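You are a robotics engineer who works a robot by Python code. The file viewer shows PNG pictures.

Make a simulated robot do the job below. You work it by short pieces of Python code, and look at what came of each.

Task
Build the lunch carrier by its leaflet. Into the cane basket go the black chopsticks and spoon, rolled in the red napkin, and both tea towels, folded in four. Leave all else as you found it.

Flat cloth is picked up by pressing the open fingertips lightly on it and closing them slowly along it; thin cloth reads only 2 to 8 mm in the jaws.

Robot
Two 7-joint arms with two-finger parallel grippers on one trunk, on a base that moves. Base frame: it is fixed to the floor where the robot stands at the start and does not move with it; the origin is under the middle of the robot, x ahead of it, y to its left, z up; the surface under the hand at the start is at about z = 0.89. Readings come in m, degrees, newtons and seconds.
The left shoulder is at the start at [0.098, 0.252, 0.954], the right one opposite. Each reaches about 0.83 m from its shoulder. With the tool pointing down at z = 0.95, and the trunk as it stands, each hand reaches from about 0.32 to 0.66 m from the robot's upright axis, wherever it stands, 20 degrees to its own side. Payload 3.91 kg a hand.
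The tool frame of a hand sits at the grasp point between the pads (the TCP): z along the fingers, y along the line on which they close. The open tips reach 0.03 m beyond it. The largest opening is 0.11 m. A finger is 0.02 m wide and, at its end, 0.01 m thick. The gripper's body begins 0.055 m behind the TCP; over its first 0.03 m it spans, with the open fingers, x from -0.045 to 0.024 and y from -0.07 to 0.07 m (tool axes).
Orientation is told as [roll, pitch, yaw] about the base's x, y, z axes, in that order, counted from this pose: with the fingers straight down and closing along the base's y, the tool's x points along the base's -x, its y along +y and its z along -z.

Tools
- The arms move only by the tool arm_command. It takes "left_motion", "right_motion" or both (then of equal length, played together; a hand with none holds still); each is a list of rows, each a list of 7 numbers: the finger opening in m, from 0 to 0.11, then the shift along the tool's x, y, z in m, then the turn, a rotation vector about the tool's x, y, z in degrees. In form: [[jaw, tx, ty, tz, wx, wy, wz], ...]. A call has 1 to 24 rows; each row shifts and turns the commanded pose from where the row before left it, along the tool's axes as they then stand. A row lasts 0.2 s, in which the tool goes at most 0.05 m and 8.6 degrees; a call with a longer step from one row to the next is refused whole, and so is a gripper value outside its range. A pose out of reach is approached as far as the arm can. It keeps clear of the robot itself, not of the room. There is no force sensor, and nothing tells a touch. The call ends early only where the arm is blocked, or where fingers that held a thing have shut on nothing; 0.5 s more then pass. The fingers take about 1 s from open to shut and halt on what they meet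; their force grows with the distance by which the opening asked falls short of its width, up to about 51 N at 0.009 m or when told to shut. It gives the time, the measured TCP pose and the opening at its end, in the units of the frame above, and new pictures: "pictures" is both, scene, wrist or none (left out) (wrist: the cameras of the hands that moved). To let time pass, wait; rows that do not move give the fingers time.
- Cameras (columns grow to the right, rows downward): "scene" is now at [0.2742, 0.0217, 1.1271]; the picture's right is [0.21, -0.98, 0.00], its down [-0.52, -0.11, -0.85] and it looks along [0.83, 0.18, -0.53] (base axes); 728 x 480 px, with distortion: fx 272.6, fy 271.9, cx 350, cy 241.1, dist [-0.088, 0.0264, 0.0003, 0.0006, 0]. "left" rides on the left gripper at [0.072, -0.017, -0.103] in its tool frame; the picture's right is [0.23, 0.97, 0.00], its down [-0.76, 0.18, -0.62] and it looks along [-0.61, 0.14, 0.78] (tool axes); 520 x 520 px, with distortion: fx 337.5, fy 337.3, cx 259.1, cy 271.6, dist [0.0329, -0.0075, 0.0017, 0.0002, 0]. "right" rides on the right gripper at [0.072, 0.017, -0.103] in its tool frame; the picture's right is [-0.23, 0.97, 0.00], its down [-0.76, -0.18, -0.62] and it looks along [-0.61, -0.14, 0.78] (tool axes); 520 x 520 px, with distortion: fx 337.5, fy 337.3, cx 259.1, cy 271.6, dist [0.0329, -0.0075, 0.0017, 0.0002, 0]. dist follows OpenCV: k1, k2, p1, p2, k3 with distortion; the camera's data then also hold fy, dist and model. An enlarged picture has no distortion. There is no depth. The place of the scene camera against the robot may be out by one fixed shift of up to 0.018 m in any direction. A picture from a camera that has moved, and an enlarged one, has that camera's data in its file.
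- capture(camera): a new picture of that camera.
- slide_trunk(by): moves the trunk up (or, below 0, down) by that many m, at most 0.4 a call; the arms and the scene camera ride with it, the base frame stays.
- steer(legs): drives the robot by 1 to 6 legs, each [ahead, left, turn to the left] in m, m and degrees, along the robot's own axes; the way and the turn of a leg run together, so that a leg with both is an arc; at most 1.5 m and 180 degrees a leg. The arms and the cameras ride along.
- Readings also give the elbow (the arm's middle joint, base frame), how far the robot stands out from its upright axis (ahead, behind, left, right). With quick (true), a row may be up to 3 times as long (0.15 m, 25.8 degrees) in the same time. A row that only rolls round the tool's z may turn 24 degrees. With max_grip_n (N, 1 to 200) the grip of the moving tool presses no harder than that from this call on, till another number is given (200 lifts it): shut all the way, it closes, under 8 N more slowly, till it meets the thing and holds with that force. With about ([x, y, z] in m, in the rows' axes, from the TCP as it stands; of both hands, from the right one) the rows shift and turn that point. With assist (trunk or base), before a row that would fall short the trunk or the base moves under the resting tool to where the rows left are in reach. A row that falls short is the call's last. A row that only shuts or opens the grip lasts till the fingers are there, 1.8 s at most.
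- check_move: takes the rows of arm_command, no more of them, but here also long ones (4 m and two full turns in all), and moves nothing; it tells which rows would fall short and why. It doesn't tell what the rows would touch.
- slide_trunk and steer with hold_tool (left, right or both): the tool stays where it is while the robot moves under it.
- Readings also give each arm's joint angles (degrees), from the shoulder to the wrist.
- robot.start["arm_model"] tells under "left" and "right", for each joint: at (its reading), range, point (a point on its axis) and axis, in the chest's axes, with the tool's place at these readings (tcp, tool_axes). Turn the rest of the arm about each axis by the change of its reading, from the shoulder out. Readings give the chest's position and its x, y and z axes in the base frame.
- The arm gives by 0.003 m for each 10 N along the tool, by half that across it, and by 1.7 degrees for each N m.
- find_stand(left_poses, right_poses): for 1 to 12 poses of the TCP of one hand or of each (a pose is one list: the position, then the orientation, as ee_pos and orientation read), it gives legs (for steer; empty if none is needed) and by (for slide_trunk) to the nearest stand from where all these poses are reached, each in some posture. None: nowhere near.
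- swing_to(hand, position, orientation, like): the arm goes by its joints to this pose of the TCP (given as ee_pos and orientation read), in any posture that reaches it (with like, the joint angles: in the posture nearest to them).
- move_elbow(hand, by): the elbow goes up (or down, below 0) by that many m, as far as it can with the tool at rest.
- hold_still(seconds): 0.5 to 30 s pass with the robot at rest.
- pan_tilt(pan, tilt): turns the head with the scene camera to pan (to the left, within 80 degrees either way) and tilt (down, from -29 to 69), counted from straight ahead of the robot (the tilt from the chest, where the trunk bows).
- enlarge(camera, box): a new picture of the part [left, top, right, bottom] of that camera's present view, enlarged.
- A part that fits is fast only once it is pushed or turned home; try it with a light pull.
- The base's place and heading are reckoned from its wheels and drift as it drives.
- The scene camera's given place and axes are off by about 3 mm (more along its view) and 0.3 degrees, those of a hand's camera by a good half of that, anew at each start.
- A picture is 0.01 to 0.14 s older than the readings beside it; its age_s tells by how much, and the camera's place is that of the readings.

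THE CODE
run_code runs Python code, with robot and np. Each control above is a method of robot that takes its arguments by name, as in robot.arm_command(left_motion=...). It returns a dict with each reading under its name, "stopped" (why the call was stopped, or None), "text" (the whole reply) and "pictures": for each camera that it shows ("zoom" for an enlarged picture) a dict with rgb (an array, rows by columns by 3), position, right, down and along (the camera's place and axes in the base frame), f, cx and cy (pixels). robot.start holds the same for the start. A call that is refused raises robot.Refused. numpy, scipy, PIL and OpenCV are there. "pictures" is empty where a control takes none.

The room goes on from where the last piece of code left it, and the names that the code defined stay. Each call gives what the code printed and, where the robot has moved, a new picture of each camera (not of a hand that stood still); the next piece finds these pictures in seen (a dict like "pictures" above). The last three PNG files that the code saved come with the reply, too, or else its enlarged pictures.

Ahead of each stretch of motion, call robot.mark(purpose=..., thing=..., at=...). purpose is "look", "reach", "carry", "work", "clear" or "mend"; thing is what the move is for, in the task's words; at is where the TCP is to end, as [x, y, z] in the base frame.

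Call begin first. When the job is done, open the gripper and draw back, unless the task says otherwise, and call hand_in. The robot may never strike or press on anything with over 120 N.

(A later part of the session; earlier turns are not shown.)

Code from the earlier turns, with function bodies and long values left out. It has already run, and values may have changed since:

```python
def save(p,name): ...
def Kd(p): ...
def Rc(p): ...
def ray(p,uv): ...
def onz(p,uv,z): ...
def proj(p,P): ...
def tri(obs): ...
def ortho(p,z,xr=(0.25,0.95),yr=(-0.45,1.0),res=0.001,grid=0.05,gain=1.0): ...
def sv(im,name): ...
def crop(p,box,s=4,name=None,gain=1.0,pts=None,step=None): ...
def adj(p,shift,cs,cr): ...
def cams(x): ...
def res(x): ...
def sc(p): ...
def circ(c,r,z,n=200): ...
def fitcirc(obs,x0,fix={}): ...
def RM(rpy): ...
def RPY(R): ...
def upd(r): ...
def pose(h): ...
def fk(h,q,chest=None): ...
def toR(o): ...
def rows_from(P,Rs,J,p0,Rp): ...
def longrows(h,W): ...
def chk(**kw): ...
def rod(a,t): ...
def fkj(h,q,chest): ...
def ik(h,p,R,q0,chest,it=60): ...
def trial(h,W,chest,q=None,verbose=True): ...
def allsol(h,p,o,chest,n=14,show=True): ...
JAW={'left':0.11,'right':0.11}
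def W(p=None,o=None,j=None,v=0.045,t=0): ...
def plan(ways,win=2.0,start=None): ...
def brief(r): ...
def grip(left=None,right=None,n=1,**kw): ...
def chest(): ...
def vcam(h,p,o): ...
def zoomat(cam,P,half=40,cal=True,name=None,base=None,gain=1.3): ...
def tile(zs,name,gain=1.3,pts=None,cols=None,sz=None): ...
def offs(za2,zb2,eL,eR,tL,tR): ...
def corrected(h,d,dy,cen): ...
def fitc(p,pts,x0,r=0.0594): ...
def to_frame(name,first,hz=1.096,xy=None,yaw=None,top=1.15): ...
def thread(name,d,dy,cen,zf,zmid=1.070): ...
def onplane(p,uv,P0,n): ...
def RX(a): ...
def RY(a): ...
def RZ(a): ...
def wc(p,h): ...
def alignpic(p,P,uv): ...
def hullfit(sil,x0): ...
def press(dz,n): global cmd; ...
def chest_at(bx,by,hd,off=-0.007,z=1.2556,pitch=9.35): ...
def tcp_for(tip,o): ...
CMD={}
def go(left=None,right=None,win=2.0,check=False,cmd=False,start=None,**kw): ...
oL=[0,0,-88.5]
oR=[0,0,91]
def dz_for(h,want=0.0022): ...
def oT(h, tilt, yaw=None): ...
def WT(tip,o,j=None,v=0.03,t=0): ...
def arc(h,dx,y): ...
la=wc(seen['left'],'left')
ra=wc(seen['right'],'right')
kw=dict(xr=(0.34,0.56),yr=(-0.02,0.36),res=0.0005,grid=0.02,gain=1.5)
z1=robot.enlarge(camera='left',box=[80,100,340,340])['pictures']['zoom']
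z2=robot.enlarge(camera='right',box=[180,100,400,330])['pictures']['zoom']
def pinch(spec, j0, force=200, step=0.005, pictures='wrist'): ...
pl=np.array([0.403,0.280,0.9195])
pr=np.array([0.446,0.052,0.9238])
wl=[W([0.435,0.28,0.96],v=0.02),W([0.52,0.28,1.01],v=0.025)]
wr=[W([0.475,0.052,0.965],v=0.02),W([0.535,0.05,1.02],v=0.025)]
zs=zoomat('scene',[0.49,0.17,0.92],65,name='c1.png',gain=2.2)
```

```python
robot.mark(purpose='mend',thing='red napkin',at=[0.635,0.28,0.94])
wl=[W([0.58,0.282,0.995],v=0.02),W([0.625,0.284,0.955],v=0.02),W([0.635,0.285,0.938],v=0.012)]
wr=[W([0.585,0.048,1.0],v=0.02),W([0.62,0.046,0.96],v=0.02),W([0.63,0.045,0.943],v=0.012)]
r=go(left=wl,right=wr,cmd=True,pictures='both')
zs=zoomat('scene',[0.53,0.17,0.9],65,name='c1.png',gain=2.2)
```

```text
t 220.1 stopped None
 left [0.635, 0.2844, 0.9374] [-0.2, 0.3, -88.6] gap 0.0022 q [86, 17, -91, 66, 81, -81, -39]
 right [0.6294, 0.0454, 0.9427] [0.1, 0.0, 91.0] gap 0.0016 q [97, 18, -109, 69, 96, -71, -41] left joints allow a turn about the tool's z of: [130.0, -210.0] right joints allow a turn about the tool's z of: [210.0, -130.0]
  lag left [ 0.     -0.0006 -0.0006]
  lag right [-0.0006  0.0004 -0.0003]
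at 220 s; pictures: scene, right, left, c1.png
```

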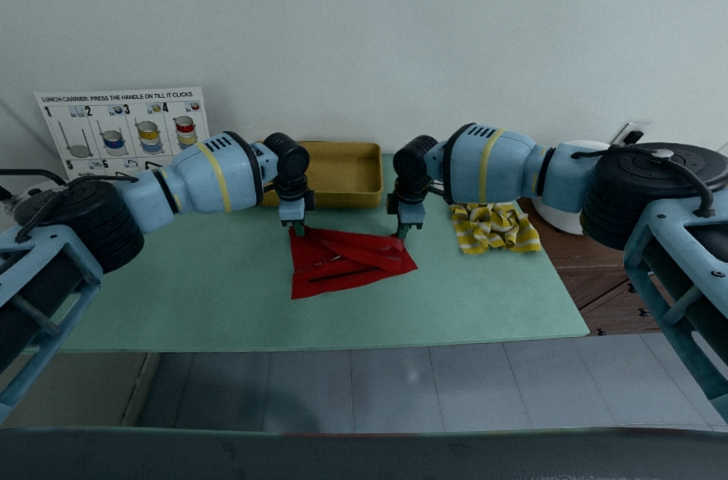

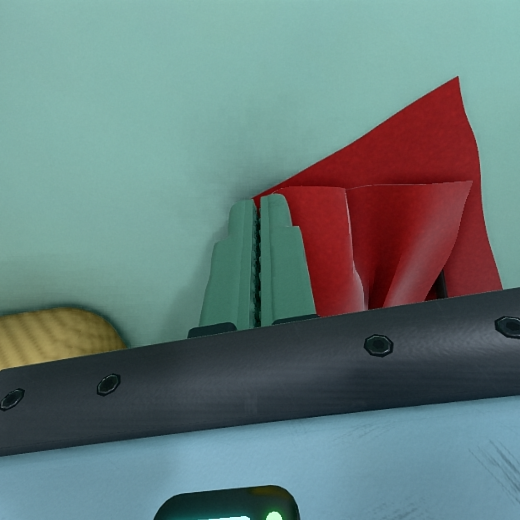

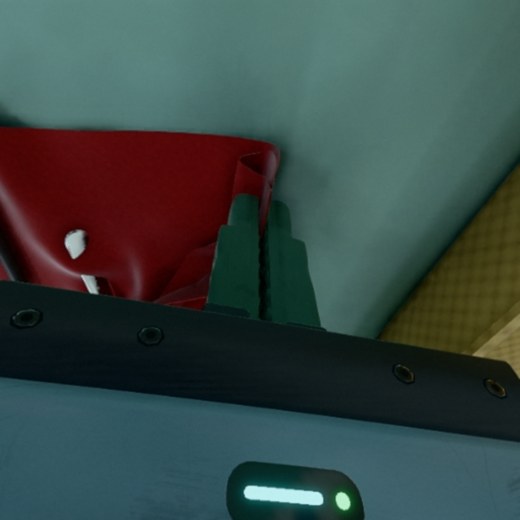

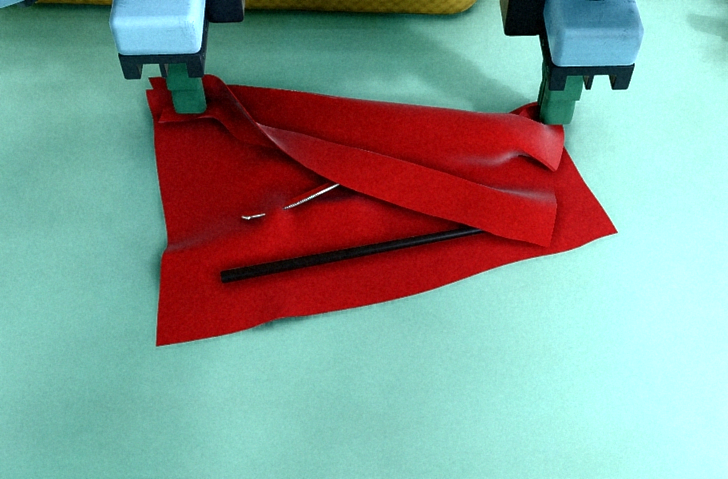

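```python
robot.mark(purpose='mend',thing='red napkin',at=[0.58,0.34,1.03])
wl=[W([0.637,0.285,0.937],None,0.035,t=2),W([0.635,0.29,0.975],None,0.045,v=0.025),W([0.57,0.33,1.02],None,0.05)]
wr=[W([0.632,0.045,0.942],None,0.035,t=2),W([0.63,0.04,0.98],None,0.045,v=0.025),W([0.58,0.02,1.02],None,0.05)]
r=go(left=wl,right=wr,cmd=True,pictures='both')
def look(cx,cy,half=65,xr=None,yr=None,res=0.0004,z=0.894,gain=2.0,wr_=True):
    global la,ra,zs
    zs=zoomat('scene',[cx,cy,0.9],half)
    xr=xr or (cx-0.16,cx+0.16); yr=yr or (cy-0.2,cy+0.2)
    sv(ortho(zs,z,xr=xr,yr=yr,res=res,grid=0.02,gain=gain),'o2.png')
look(0.57,0.17)
z1=robot.enlarge(camera='left',box=[100,90,400,330])['pictures']['zoom']; z2=robot.enlarge(camera='right',box=[120,90,420,330])['pictures']['zoom']
tile([z1,z2],'c1.png',1.7)
```

```text
t 227.4 stopped None
 left [0.5698, 0.33, 1.0199] [0.0, -0.2, -88.6] gap 0.0503 q [92, 34, -88, 93, 84, -88, -29]
 right [0.5795, 0.0201, 1.0201] [0.0, 0.0, 91.0] gap 0.0508 q [107, 29, -110, 90, 98, -75, -33] left joints allow a turn about the tool's z of: [140.0, -200.0] right joints allow a turn about the tool's z of: [210.0, -140.0]
  lag left [-0.0002  0.     -0.0001]
  lag right [-0.0005  0.0001  0.0001]
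at 227 s; pictures: scene, right, left, o2.png, c1.png
```

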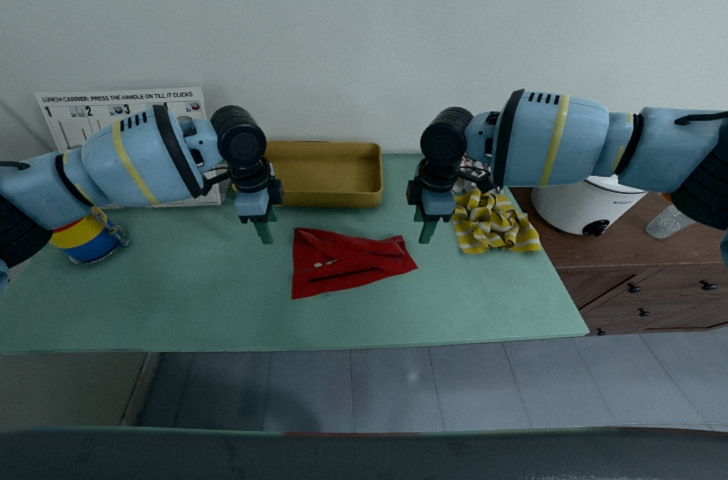

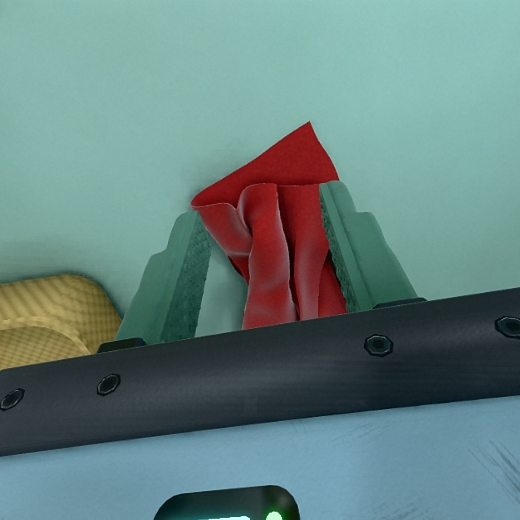

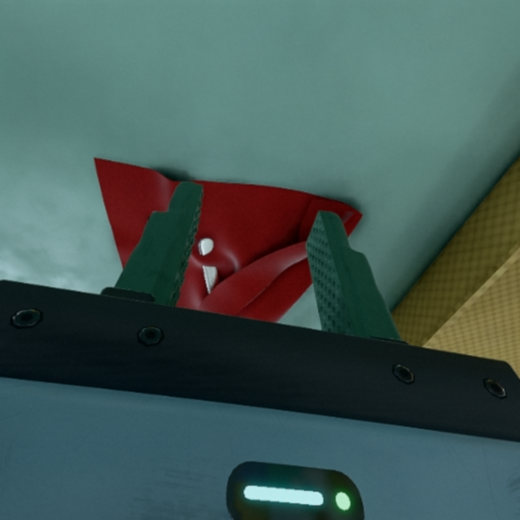

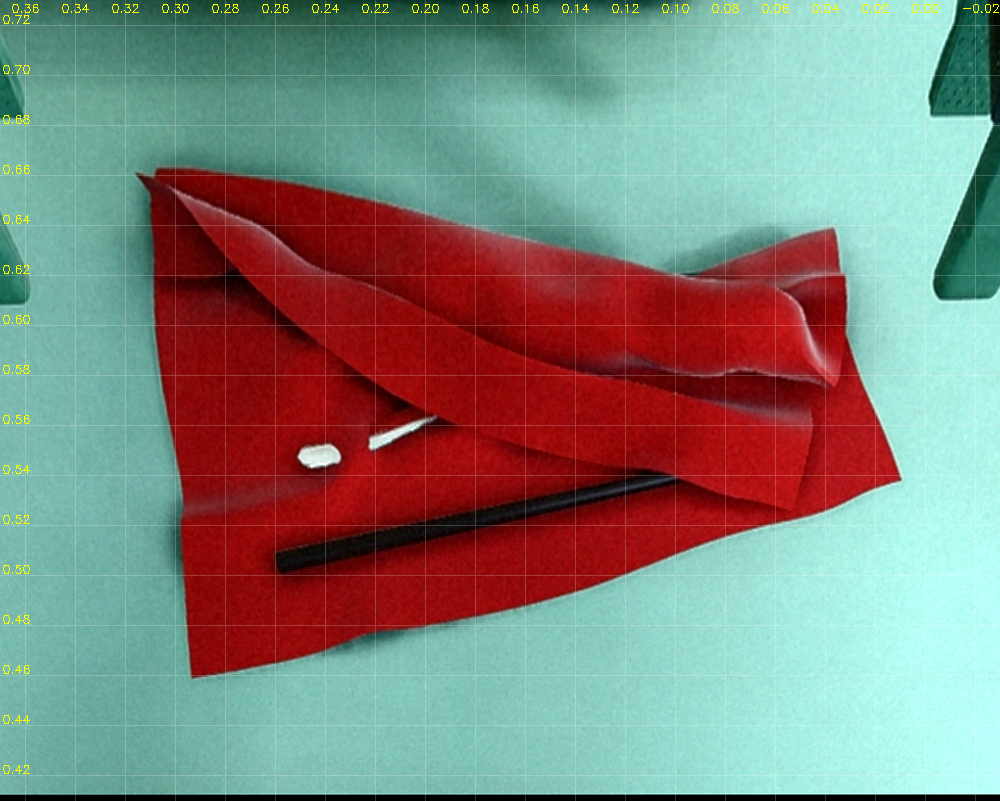

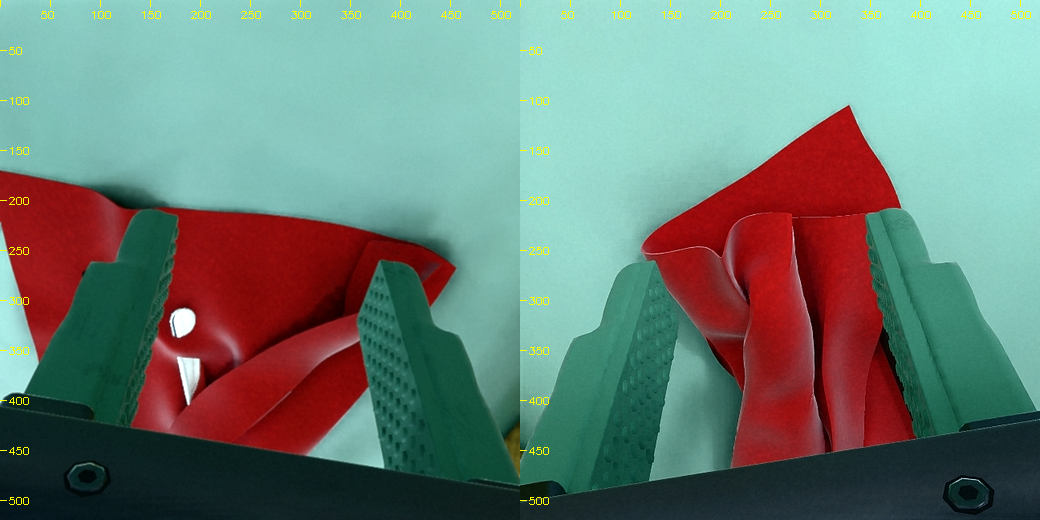

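```python
pl=np.array([0.640,0.289,0.9205])
robot.mark(purpose='mend',thing='red napkin',at=list(pl))
r=go(left=[W(pl+[0,0,0.035],oL,0.062,v=0.03),W(pl+[0,0,0.01],v=0.015),W(pl,v=0.006)],win=1.5,pictures='wrist'); save(r['pictures']['left'],'c1.png')
r=pinch({'left':([0.004,0,0],min(0,dz_for('left',0.0015))*0.5)},0.062,step=0.007)
```

```text
t 229.4 stopped None
 left [0.6404, 0.2887, 0.9211] [-0.2, 0.3, -88.7] gap 0.0601 q [85, 16, -92, 62, 81, -79, -41]
 right [0.5795, 0.0201, 1.0201] [0.0, 0.0, 91.0] gap 0.0508 q [107, 29, -109, 90, 98, -75, -33] left joints allow a turn about the tool's z of: [130.0, -210.0]
  lag left [ 0.0004 -0.0003  0.0006]
t 233.7 stopped None
 left [0.6438, 0.2884, 0.9212] [-0.2, 0.3, -88.7] gap 0.003 q [85, 16, -92, 61, 81, -79, -42]
 right [0.5791, 0.02, 1.0199] [0.0, 0.0, 91.0] gap 0.0508 q [107, 29, -110, 90, 98, -75, -33] left joints allow a turn about the tool's z of: [130.0, -220.0]
  lag left [-0.0002 -0.0006  0.0022]
at 234 s; pictures: scene, left, c1.png
```

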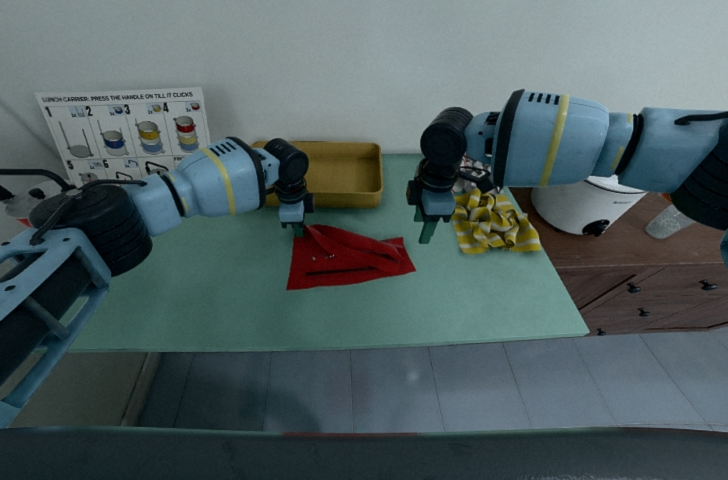

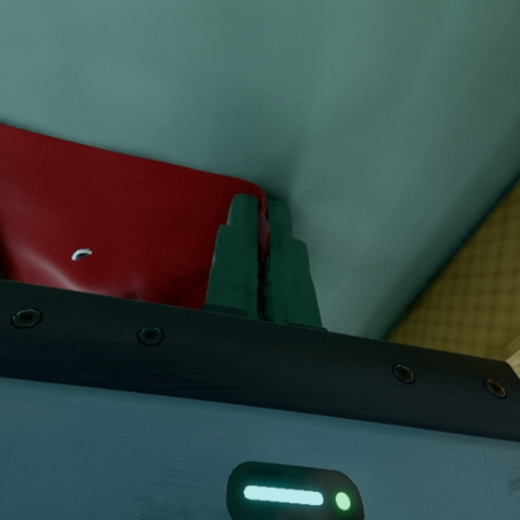

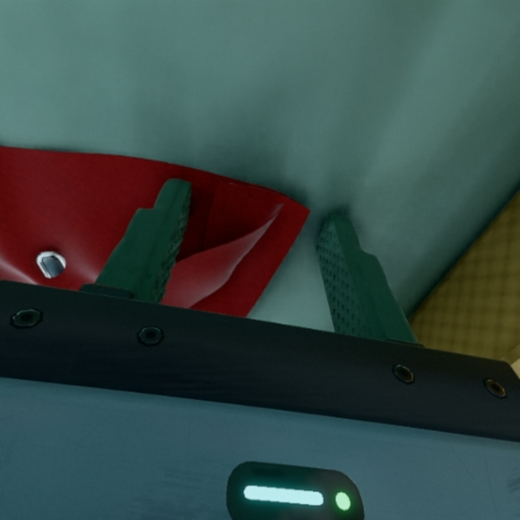

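```python
robot.mark(purpose='mend',thing='red napkin',at=[0.655,0.30,1.02])
r=go(left=[W([0.648,0.29,0.96],v=0.02),W([0.655,0.30,1.02],v=0.02)],cmd=True,pictures='both')
zs=zoomat('scene',[0.58,0.17,0.92],55,name='c1.png',gain=2.2)
z2=robot.enlarge(camera='right',box=[120,90,420,330])['pictures']['zoom']; tile([z2],'c2.png',1.7)
```

```text
t 235.8 stopped None
 left [0.6552, 0.2991, 1.0195] [-0.2, 0.4, -88.6] gap 0.003 q [94, 18, -88, 64, 85, -88, -42]
 right [0.5796, 0.0201, 1.02] [0.0, 0.0, 91.0] gap 0.0508 q [107, 29, -110, 90, 98, -75, -33] left joints allow a turn about the tool's z of: [130.0, -210.0]
  lag left [ 0.0002 -0.0009 -0.0005]
at 236 s; pictures: scene, left, c1.png, c2.png
```

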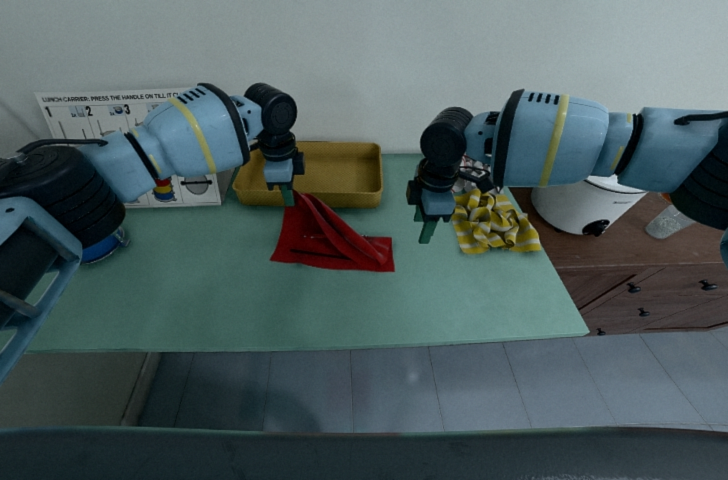

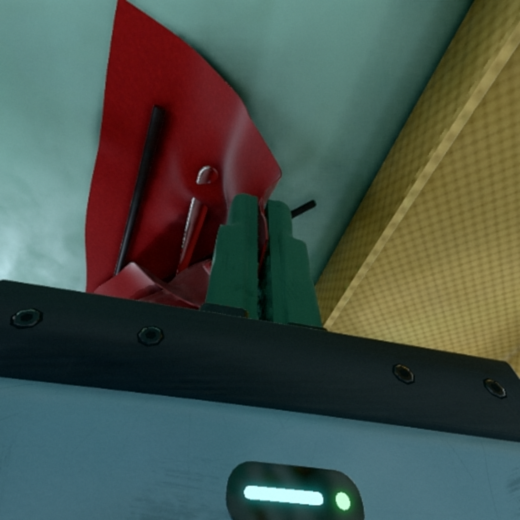

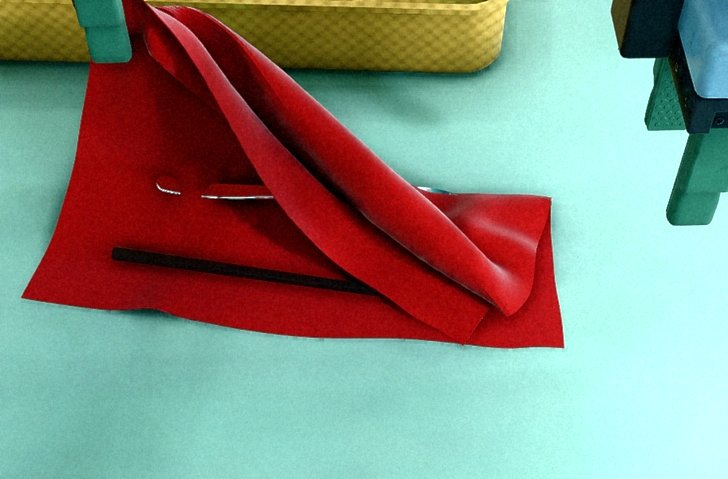

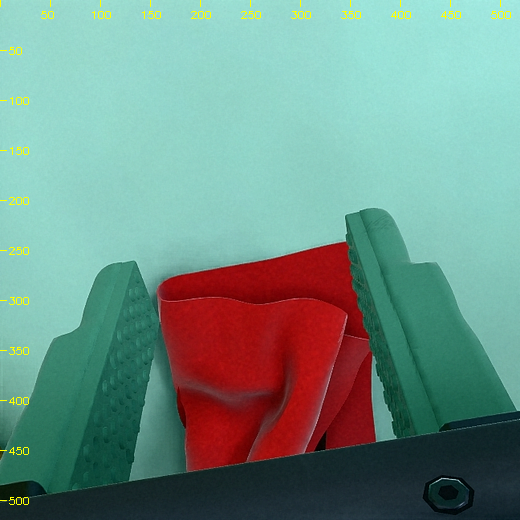

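```python
la=wc(seen['left'],'left')
print(onz(la,(157,108),0.895),onz(la,(120,268),0.895),onz(zs,(113,254),0.895),onz(zs,(375,288),0.895))
print('B end',onz(la,(315,204),0.893),onz(la,(293,213),0.893),'spoon end',onz(zs,(157,184),0.895),onz(zs,(270,191),0.9))
a,b=onz(zs,(113,254),0.895),onz(zs,(375,288),0.895); ang=np.degrees(np.arctan2(*(a-b)[[1,0]])); print(ang)
tA=a+(b-a)*(a[1]-0.222)/(a[1]-b[1])+[0.006,0.005,0]; print(tA)
oA=RM([0,-18,ang]); pr=tcp_for([tA[0],tA[1],0.94],oA)
wr=[W([0.55,0.12,1.0],RM([0,-10,ang]),0.03),W(pr,oA,0.026)]
wl=[W([0.665,0.32,1.03]),W([0.665,0.32,1.03])]
_=go(right=wr,check=True)
_=go(right=wr+[WT([tA[0],tA[1],0.897],oA)],check=True)
```

```text
[0.5879 0.306  0.895 ] [0.5659 0.1707 0.895 ] [0.5883 0.312  0.895 ] [0.5655 0.1651 0.895 ]
B end [0.7064 0.2681 0.893 ] [0.6928 0.2568 0.893 ] spoon end [0.6391 0.2929 0.895 ] [0.6299 0.2258 0.9   ]
81.19113782014126
[0.5804 0.227  0.895 ]
7 rows; every row is in reach
9 rows; every row is in reach
at 236 s; pictures: scene
```

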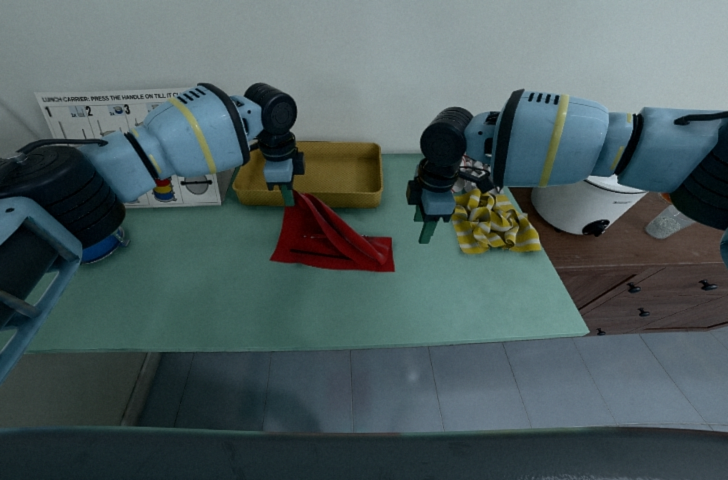

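```python
robot.mark(purpose='mend',thing='black chopstick',at=list(pr))
r=go(right=wr,pictures='wrist'); ra=wc(r['pictures']['right'],'right')
crop(ra,(130,60,400,340),3,'c1.png',gain=1.6,pts=proj(ra,[[tA[0]+t*np.cos(np.radians(ang)),tA[1]+t*np.sin(np.radians(ang)),0.899] for t in (-0.04,0,0.04,0.08)]))
```

```text
t 237.7 stopped None
 left [0.655, 0.2991, 1.0194] [-0.2, 0.4, -88.7] gap 0.003 q [94, 18, -88, 64, 85, -88, -42]
 right [0.5789, 0.2178, 0.968] [0.3, -18.1, 81.2] gap 0.0267 q [96, 9, -104, 76, 96, -58, -16] right joints allow a turn about the tool's z of: [190.0, -150.0]
  lag right [-0.     -0.     -0.0005]
at 238 s; pictures: scene, right, c1.png
```

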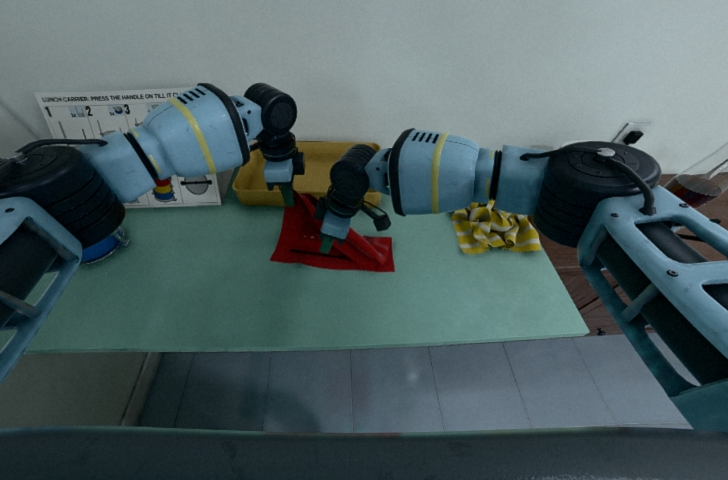

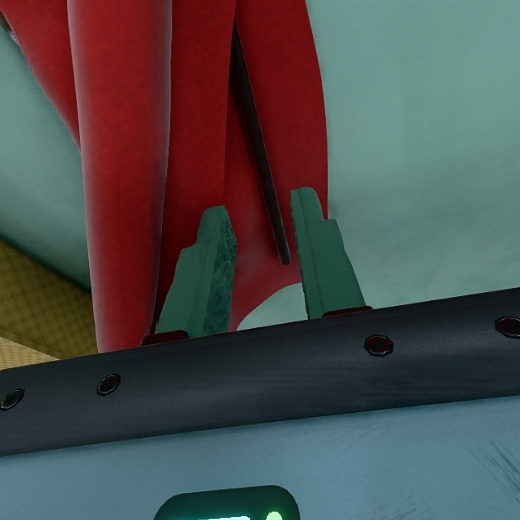

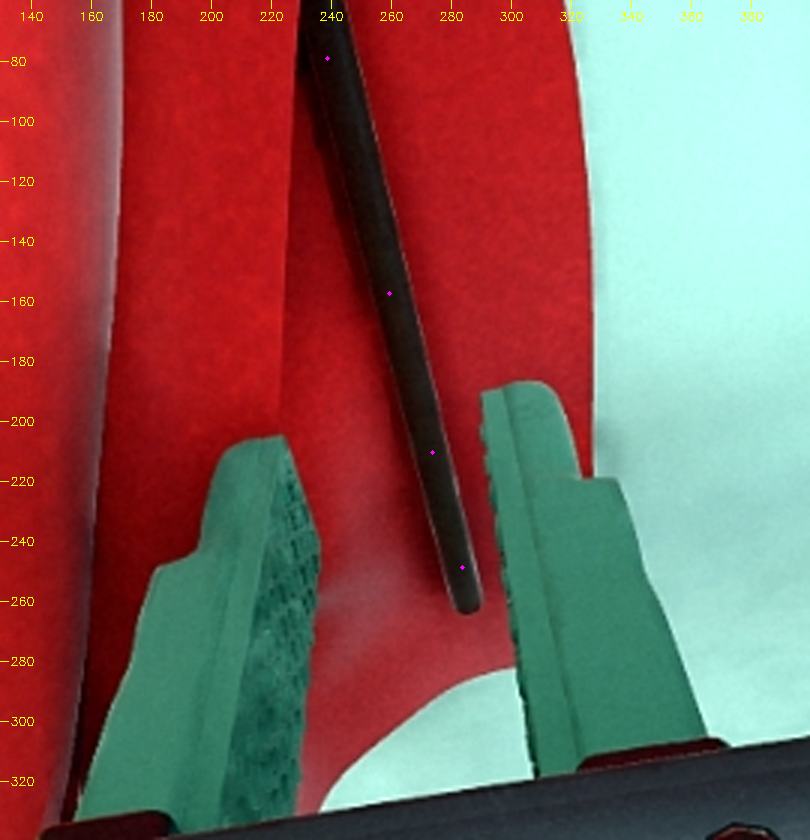

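```python
oA=RM([0,-11,ang]); tip=np.array([tA[0],tA[1],0.8978])
_=go(right=[WT(tip,oA,0.018,v=0.012)],check=True)
r=go(right=[WT(tip+[0,0,0.01],oA,0.018,v=0.02),WT(tip,oA,v=0.006)],win=1)
r=grip(right=0,max_grip_n=20,pictures='wrist'); save(r['pictures']['right'],'c1.png')
if 0.004<r['right_finger_gap']<0.009:
    r=go(right=[WT(tip+[-0.012,0,0.025],oA,v=0.012),WT(tip+[-0.06,-0.02,0.05],oA,v=0.025)],cmd=True,pictures='both')
```

```text
6 rows; every row is in reach
t 239.3 stopped None
 left [0.655, 0.2993, 1.0192] [-0.2, 0.4, -88.7] gap 0.003 q [94, 18, -88, 64, 85, -88, -42]
 right [0.5797, 0.2212, 0.9278] [-0.2, -10.7, 81.3] gap 0.0168 q [93, 2, -107, 68, 94, -62, -17] right joints allow a turn about the tool's z of: [190.0, -150.0]
  lag right [ 0.0002 -0.0001  0.0006]
t 240.3 stopped None
 left [0.655, 0.2993, 1.0192] [-0.2, 0.4, -88.7] gap 0.003 q [94, 18, -88, 64, 85, -88, -42]
 right [0.5797, 0.2213, 0.9278] [-0.2, -10.7, 81.3] gap 0.0065 q [93, 2, -107, 68, 94, -62, -17] right joints allow a turn about the tool's z of: [190.0, -150.0]
t 242.2 stopped None
 left [0.655, 0.2993, 1.0194] [-0.2, 0.4, -88.7] gap 0.003 q [94, 18, -88, 64, 85, -88, -42]
 right [0.5198, 0.2016, 0.9774] [-0.1, -10.9, 80.8] gap 0.0065 q [101, 11, -108, 90, 92, -62, -2] right joints allow a turn about the tool's z of: [170.0, -170.0]
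  lag right [0.0003 0.0003 0.0002]
at 242 s; pictures: scene, right, c1.png
```

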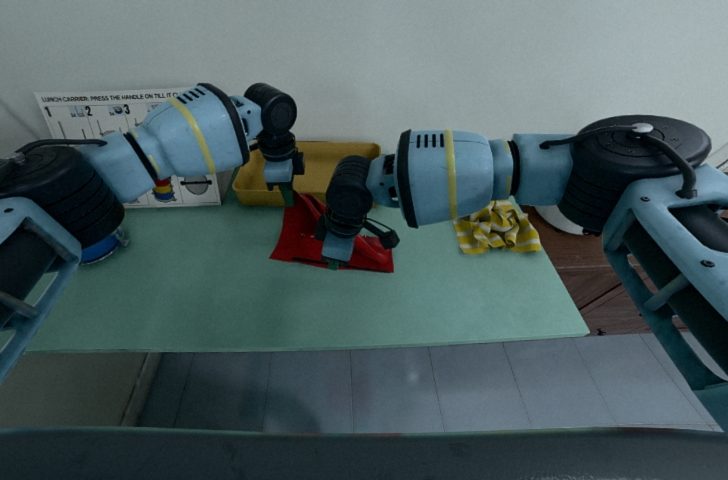

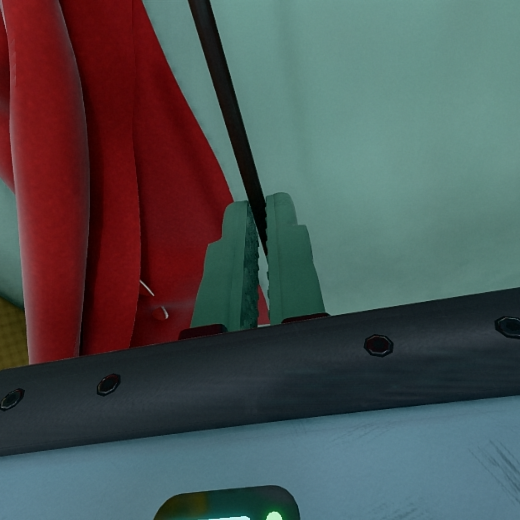

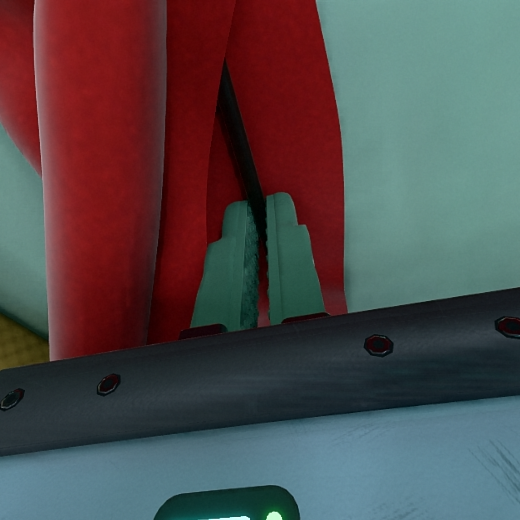

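```python
oA2=RM([0,-11,90]); tipA=np.array([0.455,-0.13,0.8975])
robot.mark(purpose='mend',thing='black chopstick',at=list(tcp_for(tipA,oA2)))
r=go(right=[WT(tipA+[0,0,0.03],oA2,v=0.045),WT(tipA,oA2,v=0.01)])
r=grip(right=0.018,max_grip_n=200)
robot.mark(purpose='mend',thing='red napkin',at=[0.62,0.25,1.11])
r=go(right=[WT(tipA+[0,0,0.04],oA2,v=0.02),W([0.52,-0.05,1.02],RM([0,-25,90]),0.04)],left=[W([0.645,0.285,1.05],v=0.015),W([0.62,0.25,1.11],v=0.015)],pictures='both')
zs=zoomat('scene',[0.6,0.2,0.97],65,name='c1.png',gain=2.2)
```

```text
t 245.0 stopped None
 left [0.655, 0.2992, 1.0193] [-0.2, 0.4, -88.7] gap 0.003 q [94, 18, -88, 64, 85, -88, -42]
 right [0.4563, -0.1363, 0.9275] [-0.2, -10.9, 89.9] gap 0.0065 q [102, 65, -120, 114, 88, -57, -42] right joints allow a turn about the tool's z of: [210.0, -130.0]
  lag right [ 0.0013 -0.0006  0.0006]
t 245.6 stopped None
 left [0.655, 0.2993, 1.0192] [-0.2, 0.4, -88.7] gap 0.003 q [94, 18, -88, 64, 85, -88, -42]
 right [0.4564, -0.1362, 0.9274] [-0.2, -10.8, 90.5] gap 0.0184 q [102, 64, -120, 114, 88, -57, -43] right joints allow a turn about the tool's z of: [210.0, -130.0]
t 248.1 stopped None
 left [0.6198, 0.2505, 1.1105] [-0.1, 0.4, -88.6] gap 0.003 q [101, 16, -85, 72, 90, -96, -32]
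 right [0.5204, -0.0499, 1.0201] [0.2, -25.0, 89.7] gap 0.0385 q [105, 56, -109, 106, 108, -58, -47] left joints allow a turn about the tool's z of: [140.0, -200.0] right joints allow a turn about the tool's z of: [230.0, -120.0]
  lag left [-0.0002  0.0005  0.0005]
  lag right [0.0004 0.0001 0.0001]
at 249 s; pictures: scene, right, left, c1.png
```

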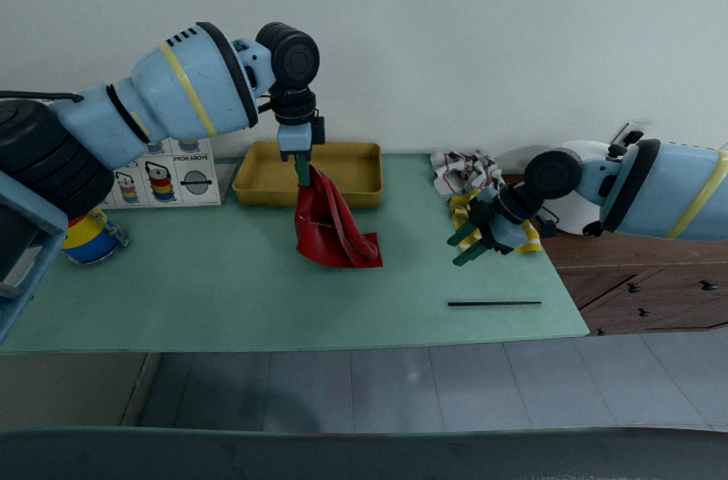

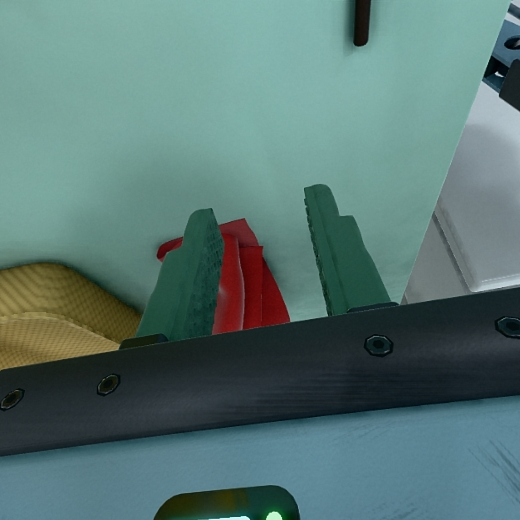

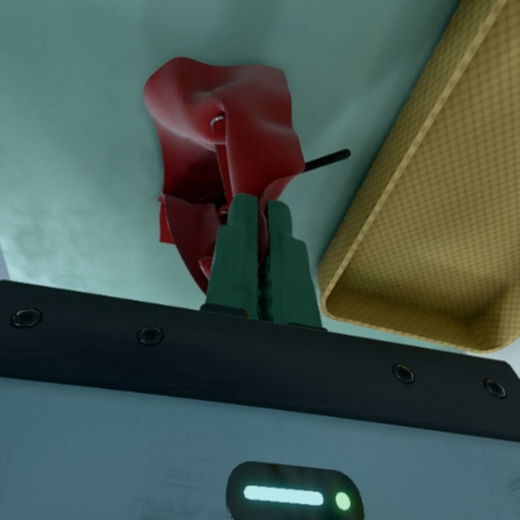

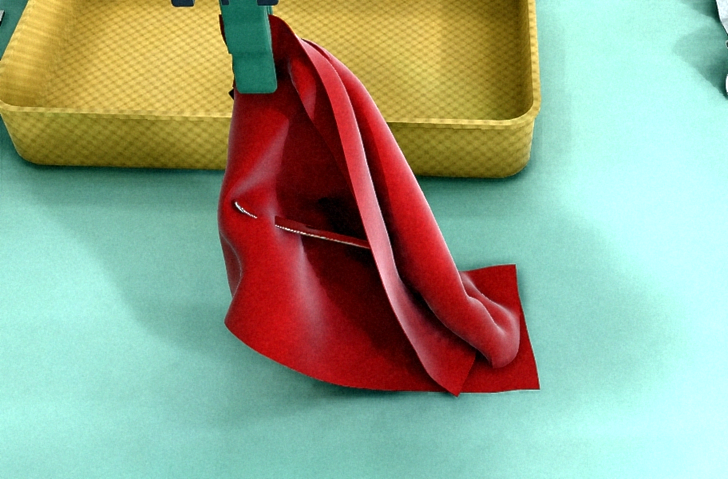

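```python
robot.mark(purpose='mend',thing='red napkin',at=[0.59,0.2,1.21])
r=go(left=[W([0.59,0.20,1.21],v=0.012)],right=[W([0.53,-0.06,1.0],RM([0,-50,90]),0.05)],pictures='both')
zs=zoomat('scene',[0.6,0.2,1.03],75,name='c1.png',gain=2.2)
```

```text
t 251.5 stopped None
 left [0.5908, 0.2001, 1.2099] [-0.1, 0.5, -88.5] gap 0.003 q [110, 9, -81, 69, 96, -104, -27]
 right [0.5302, -0.0606, 0.9995] [-0.1, -50.0, 90.1] gap 0.0505 q [89, 61, -99, 96, 135, -51, -80] left joints allow a turn about the tool's z of: [140.0, -200.0] right joints allow a turn about the tool's z of: [270.0, -100.0]
  lag left [ 0.0008  0.0001 -0.0001]
  lag right [ 0.0002 -0.0006 -0.0005]
at 253 s; pictures: scene, right, left, c1.png
```

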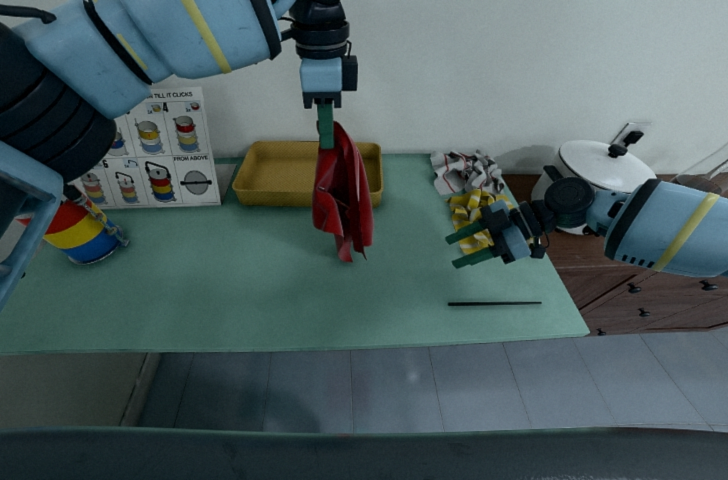

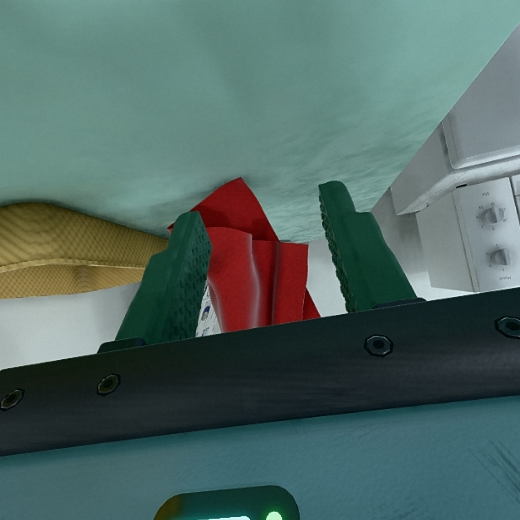

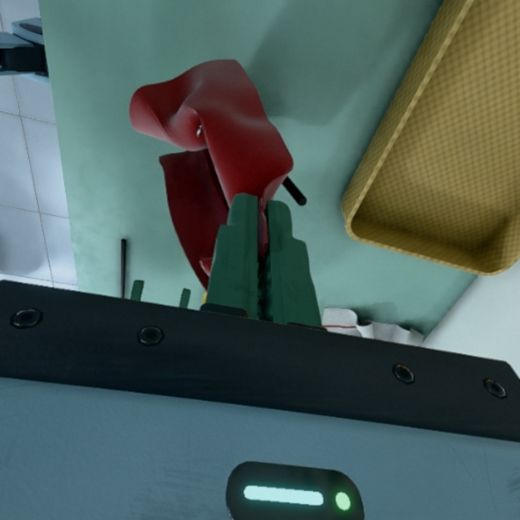

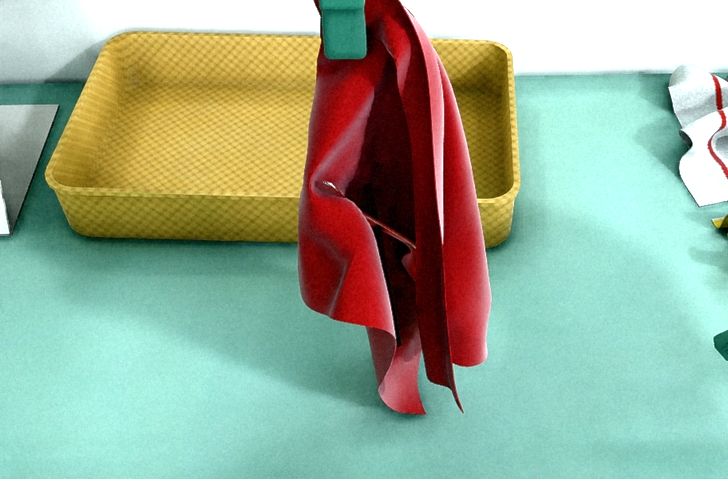

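```python
ra=wc(seen['right'],'right'); la=wc(seen['left'],'left')
z2=wc(robot.enlarge(camera='right',box=[150,160,340,340])['pictures']['zoom'],'right')
z1=zoomat('scene',[0.59,0.17,0.95],35)
tile([z1,z2],'c1.png',2.0)
for a,b in [((463,412),(308,244)),((425,413),(241,177)),((463,412),(241,177)),((425,413),(308,244)),((428,378),(279,242))]: print(a,b,tri([(zs,a),(ra,b)]))
```

```text
(463, 412) (308, 244) (array([0.5082, 0.1386, 0.9776]), [0.0045, 0.0045])
(425, 413) (241, 177) (array([0.5641, 0.1614, 0.8924]), [0.0046, 0.0046])
(463, 412) (241, 177) (array([0.5595, 0.1331, 0.9016]), [0.0051, 0.0051])
(425, 413) (308, 244) (array([0.5082, 0.163 , 0.9755]), [0.0041, 0.0041])
(428, 378) (279, 242) (array([0.5385, 0.1604, 0.9691]), [0.0023, 0.0023])
at 253 s; pictures: c1.png
```

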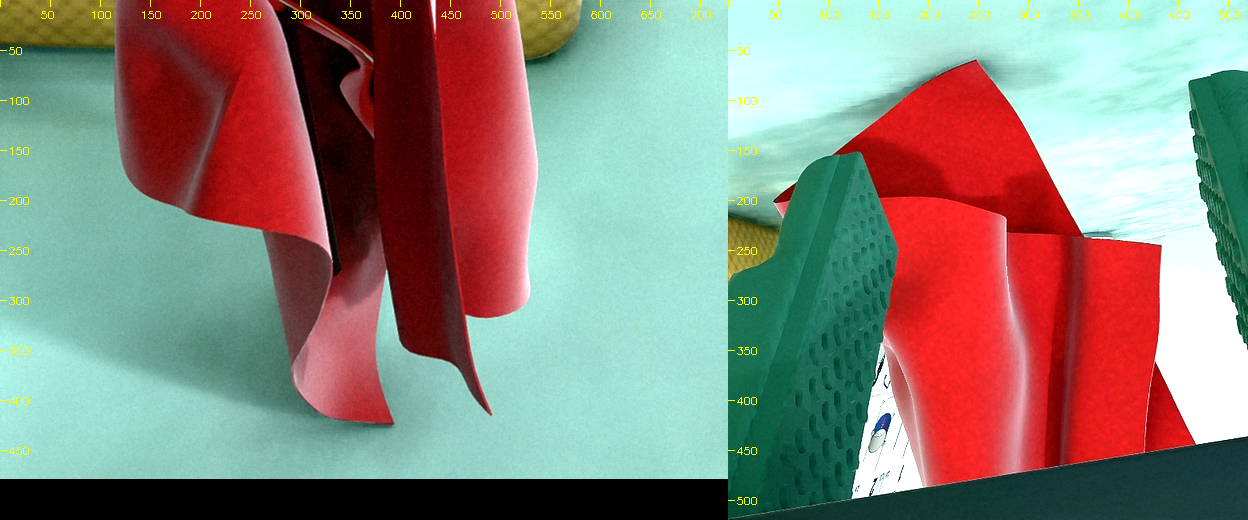

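```python
oG=[0,-50,15]; tipG=np.array([0.478,0.135,1.005])
wr=[W([0.46,0.0,1.04],[0,-50,55],0.04),WT(tipG,oG,0.04)]
_=go(right=wr,check=True)
robot.mark(purpose='mend',thing='red napkin',at=list(tcp_for(tipG,oG)))
r=go(right=wr,pictures='both'); ra2=wc(r['pictures']['right'],'right')
z1=zoomat('scene',[0.55,0.15,0.97],35)
tile([z1,ra2],'c1.png',1.6)
```

```text
12 rows; every row is in reach
t 256.2 stopped None
 left [0.5907, 0.2002, 1.2103] [-0.2, 0.0, -88.5] gap 0.003 q [110, 9, -81, 69, 97, -104, -27]
 right [0.4557, 0.1295, 1.0245] [0.2, -50.0, 15.0] gap 0.0405 q [78, 28, -94, 136, 17, -94, 89] right joints allow a turn about the tool's z of: [150.0, -210.0]
  lag right [-0.0001  0.0004  0.0002]
at 258 s; pictures: scene, right, c1.png
```

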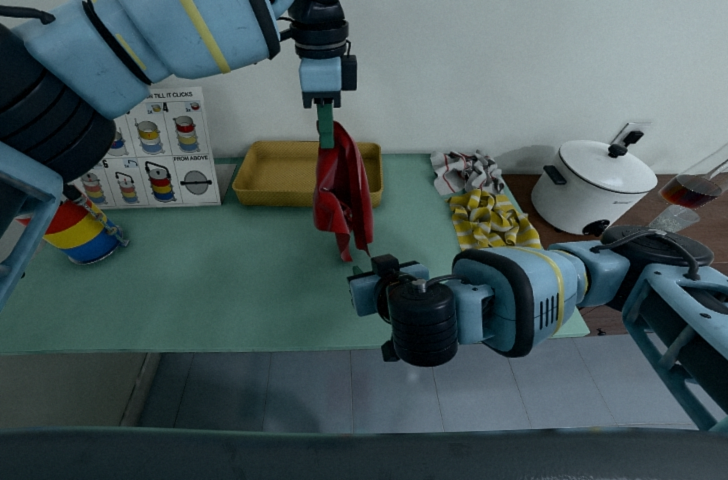

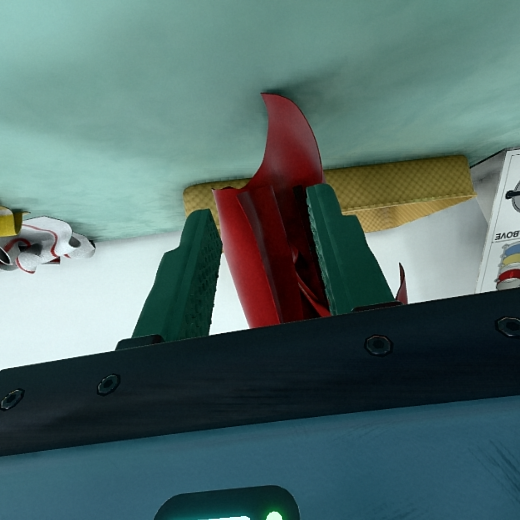

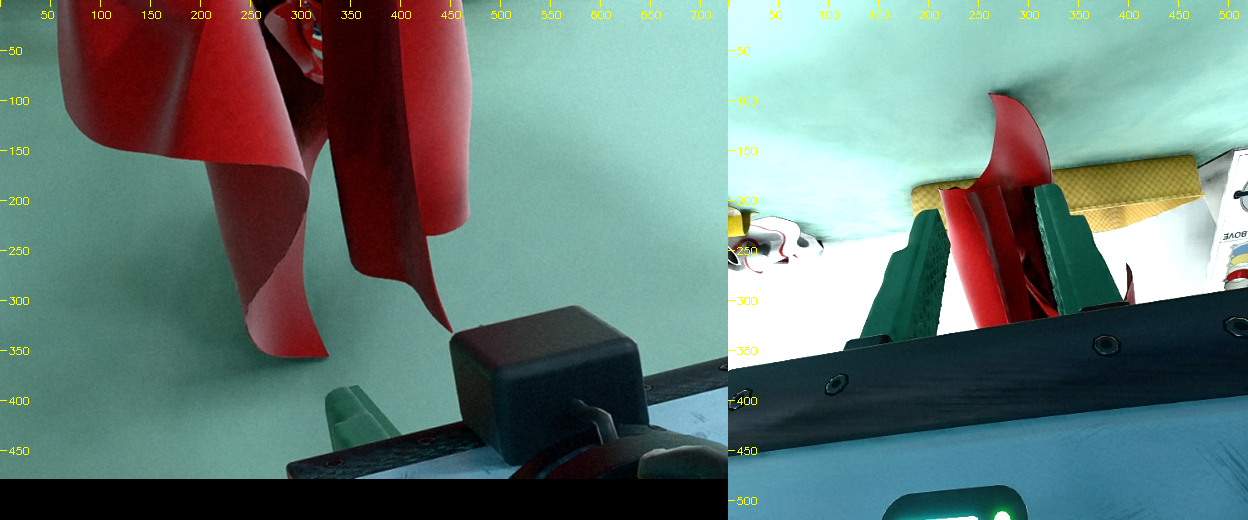

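```python
s=robot.capture(camera='scene')['pictures']['scene']
r_=robot.capture(camera='right')['pictures']['right']
l_=robot.capture(camera='left')['pictures']['left']
from PIL import Image
Image.fromarray(s['rgb']).resize((1456,960),Image.LANCZOS).save('s.png')
Image.fromarray(r_['rgb']).resize((1040,1040),Image.LANCZOS).save('r.png')
Image.fromarray(l_['rgb']).resize((1040,1040),Image.LANCZOS).save('l.png')
print(pose('left'),pose('right'))
```

```text
(array([0.5907, 0.2002, 1.2103]), array([[-0.0262,  0.9997, -0.0035],
       [ 0.9997,  0.0262, -0.0001],
       [ 0.    , -0.0035, -1.    ]])) (array([0.4557, 0.1295, 1.0245]), array([[-0.6209, -0.2614,  0.739 ],
       [-0.1664,  0.9652,  0.2016],
       [-0.766 ,  0.0022, -0.6428]]))
at 263 s; pictures: s.png, r.png, l.png
```

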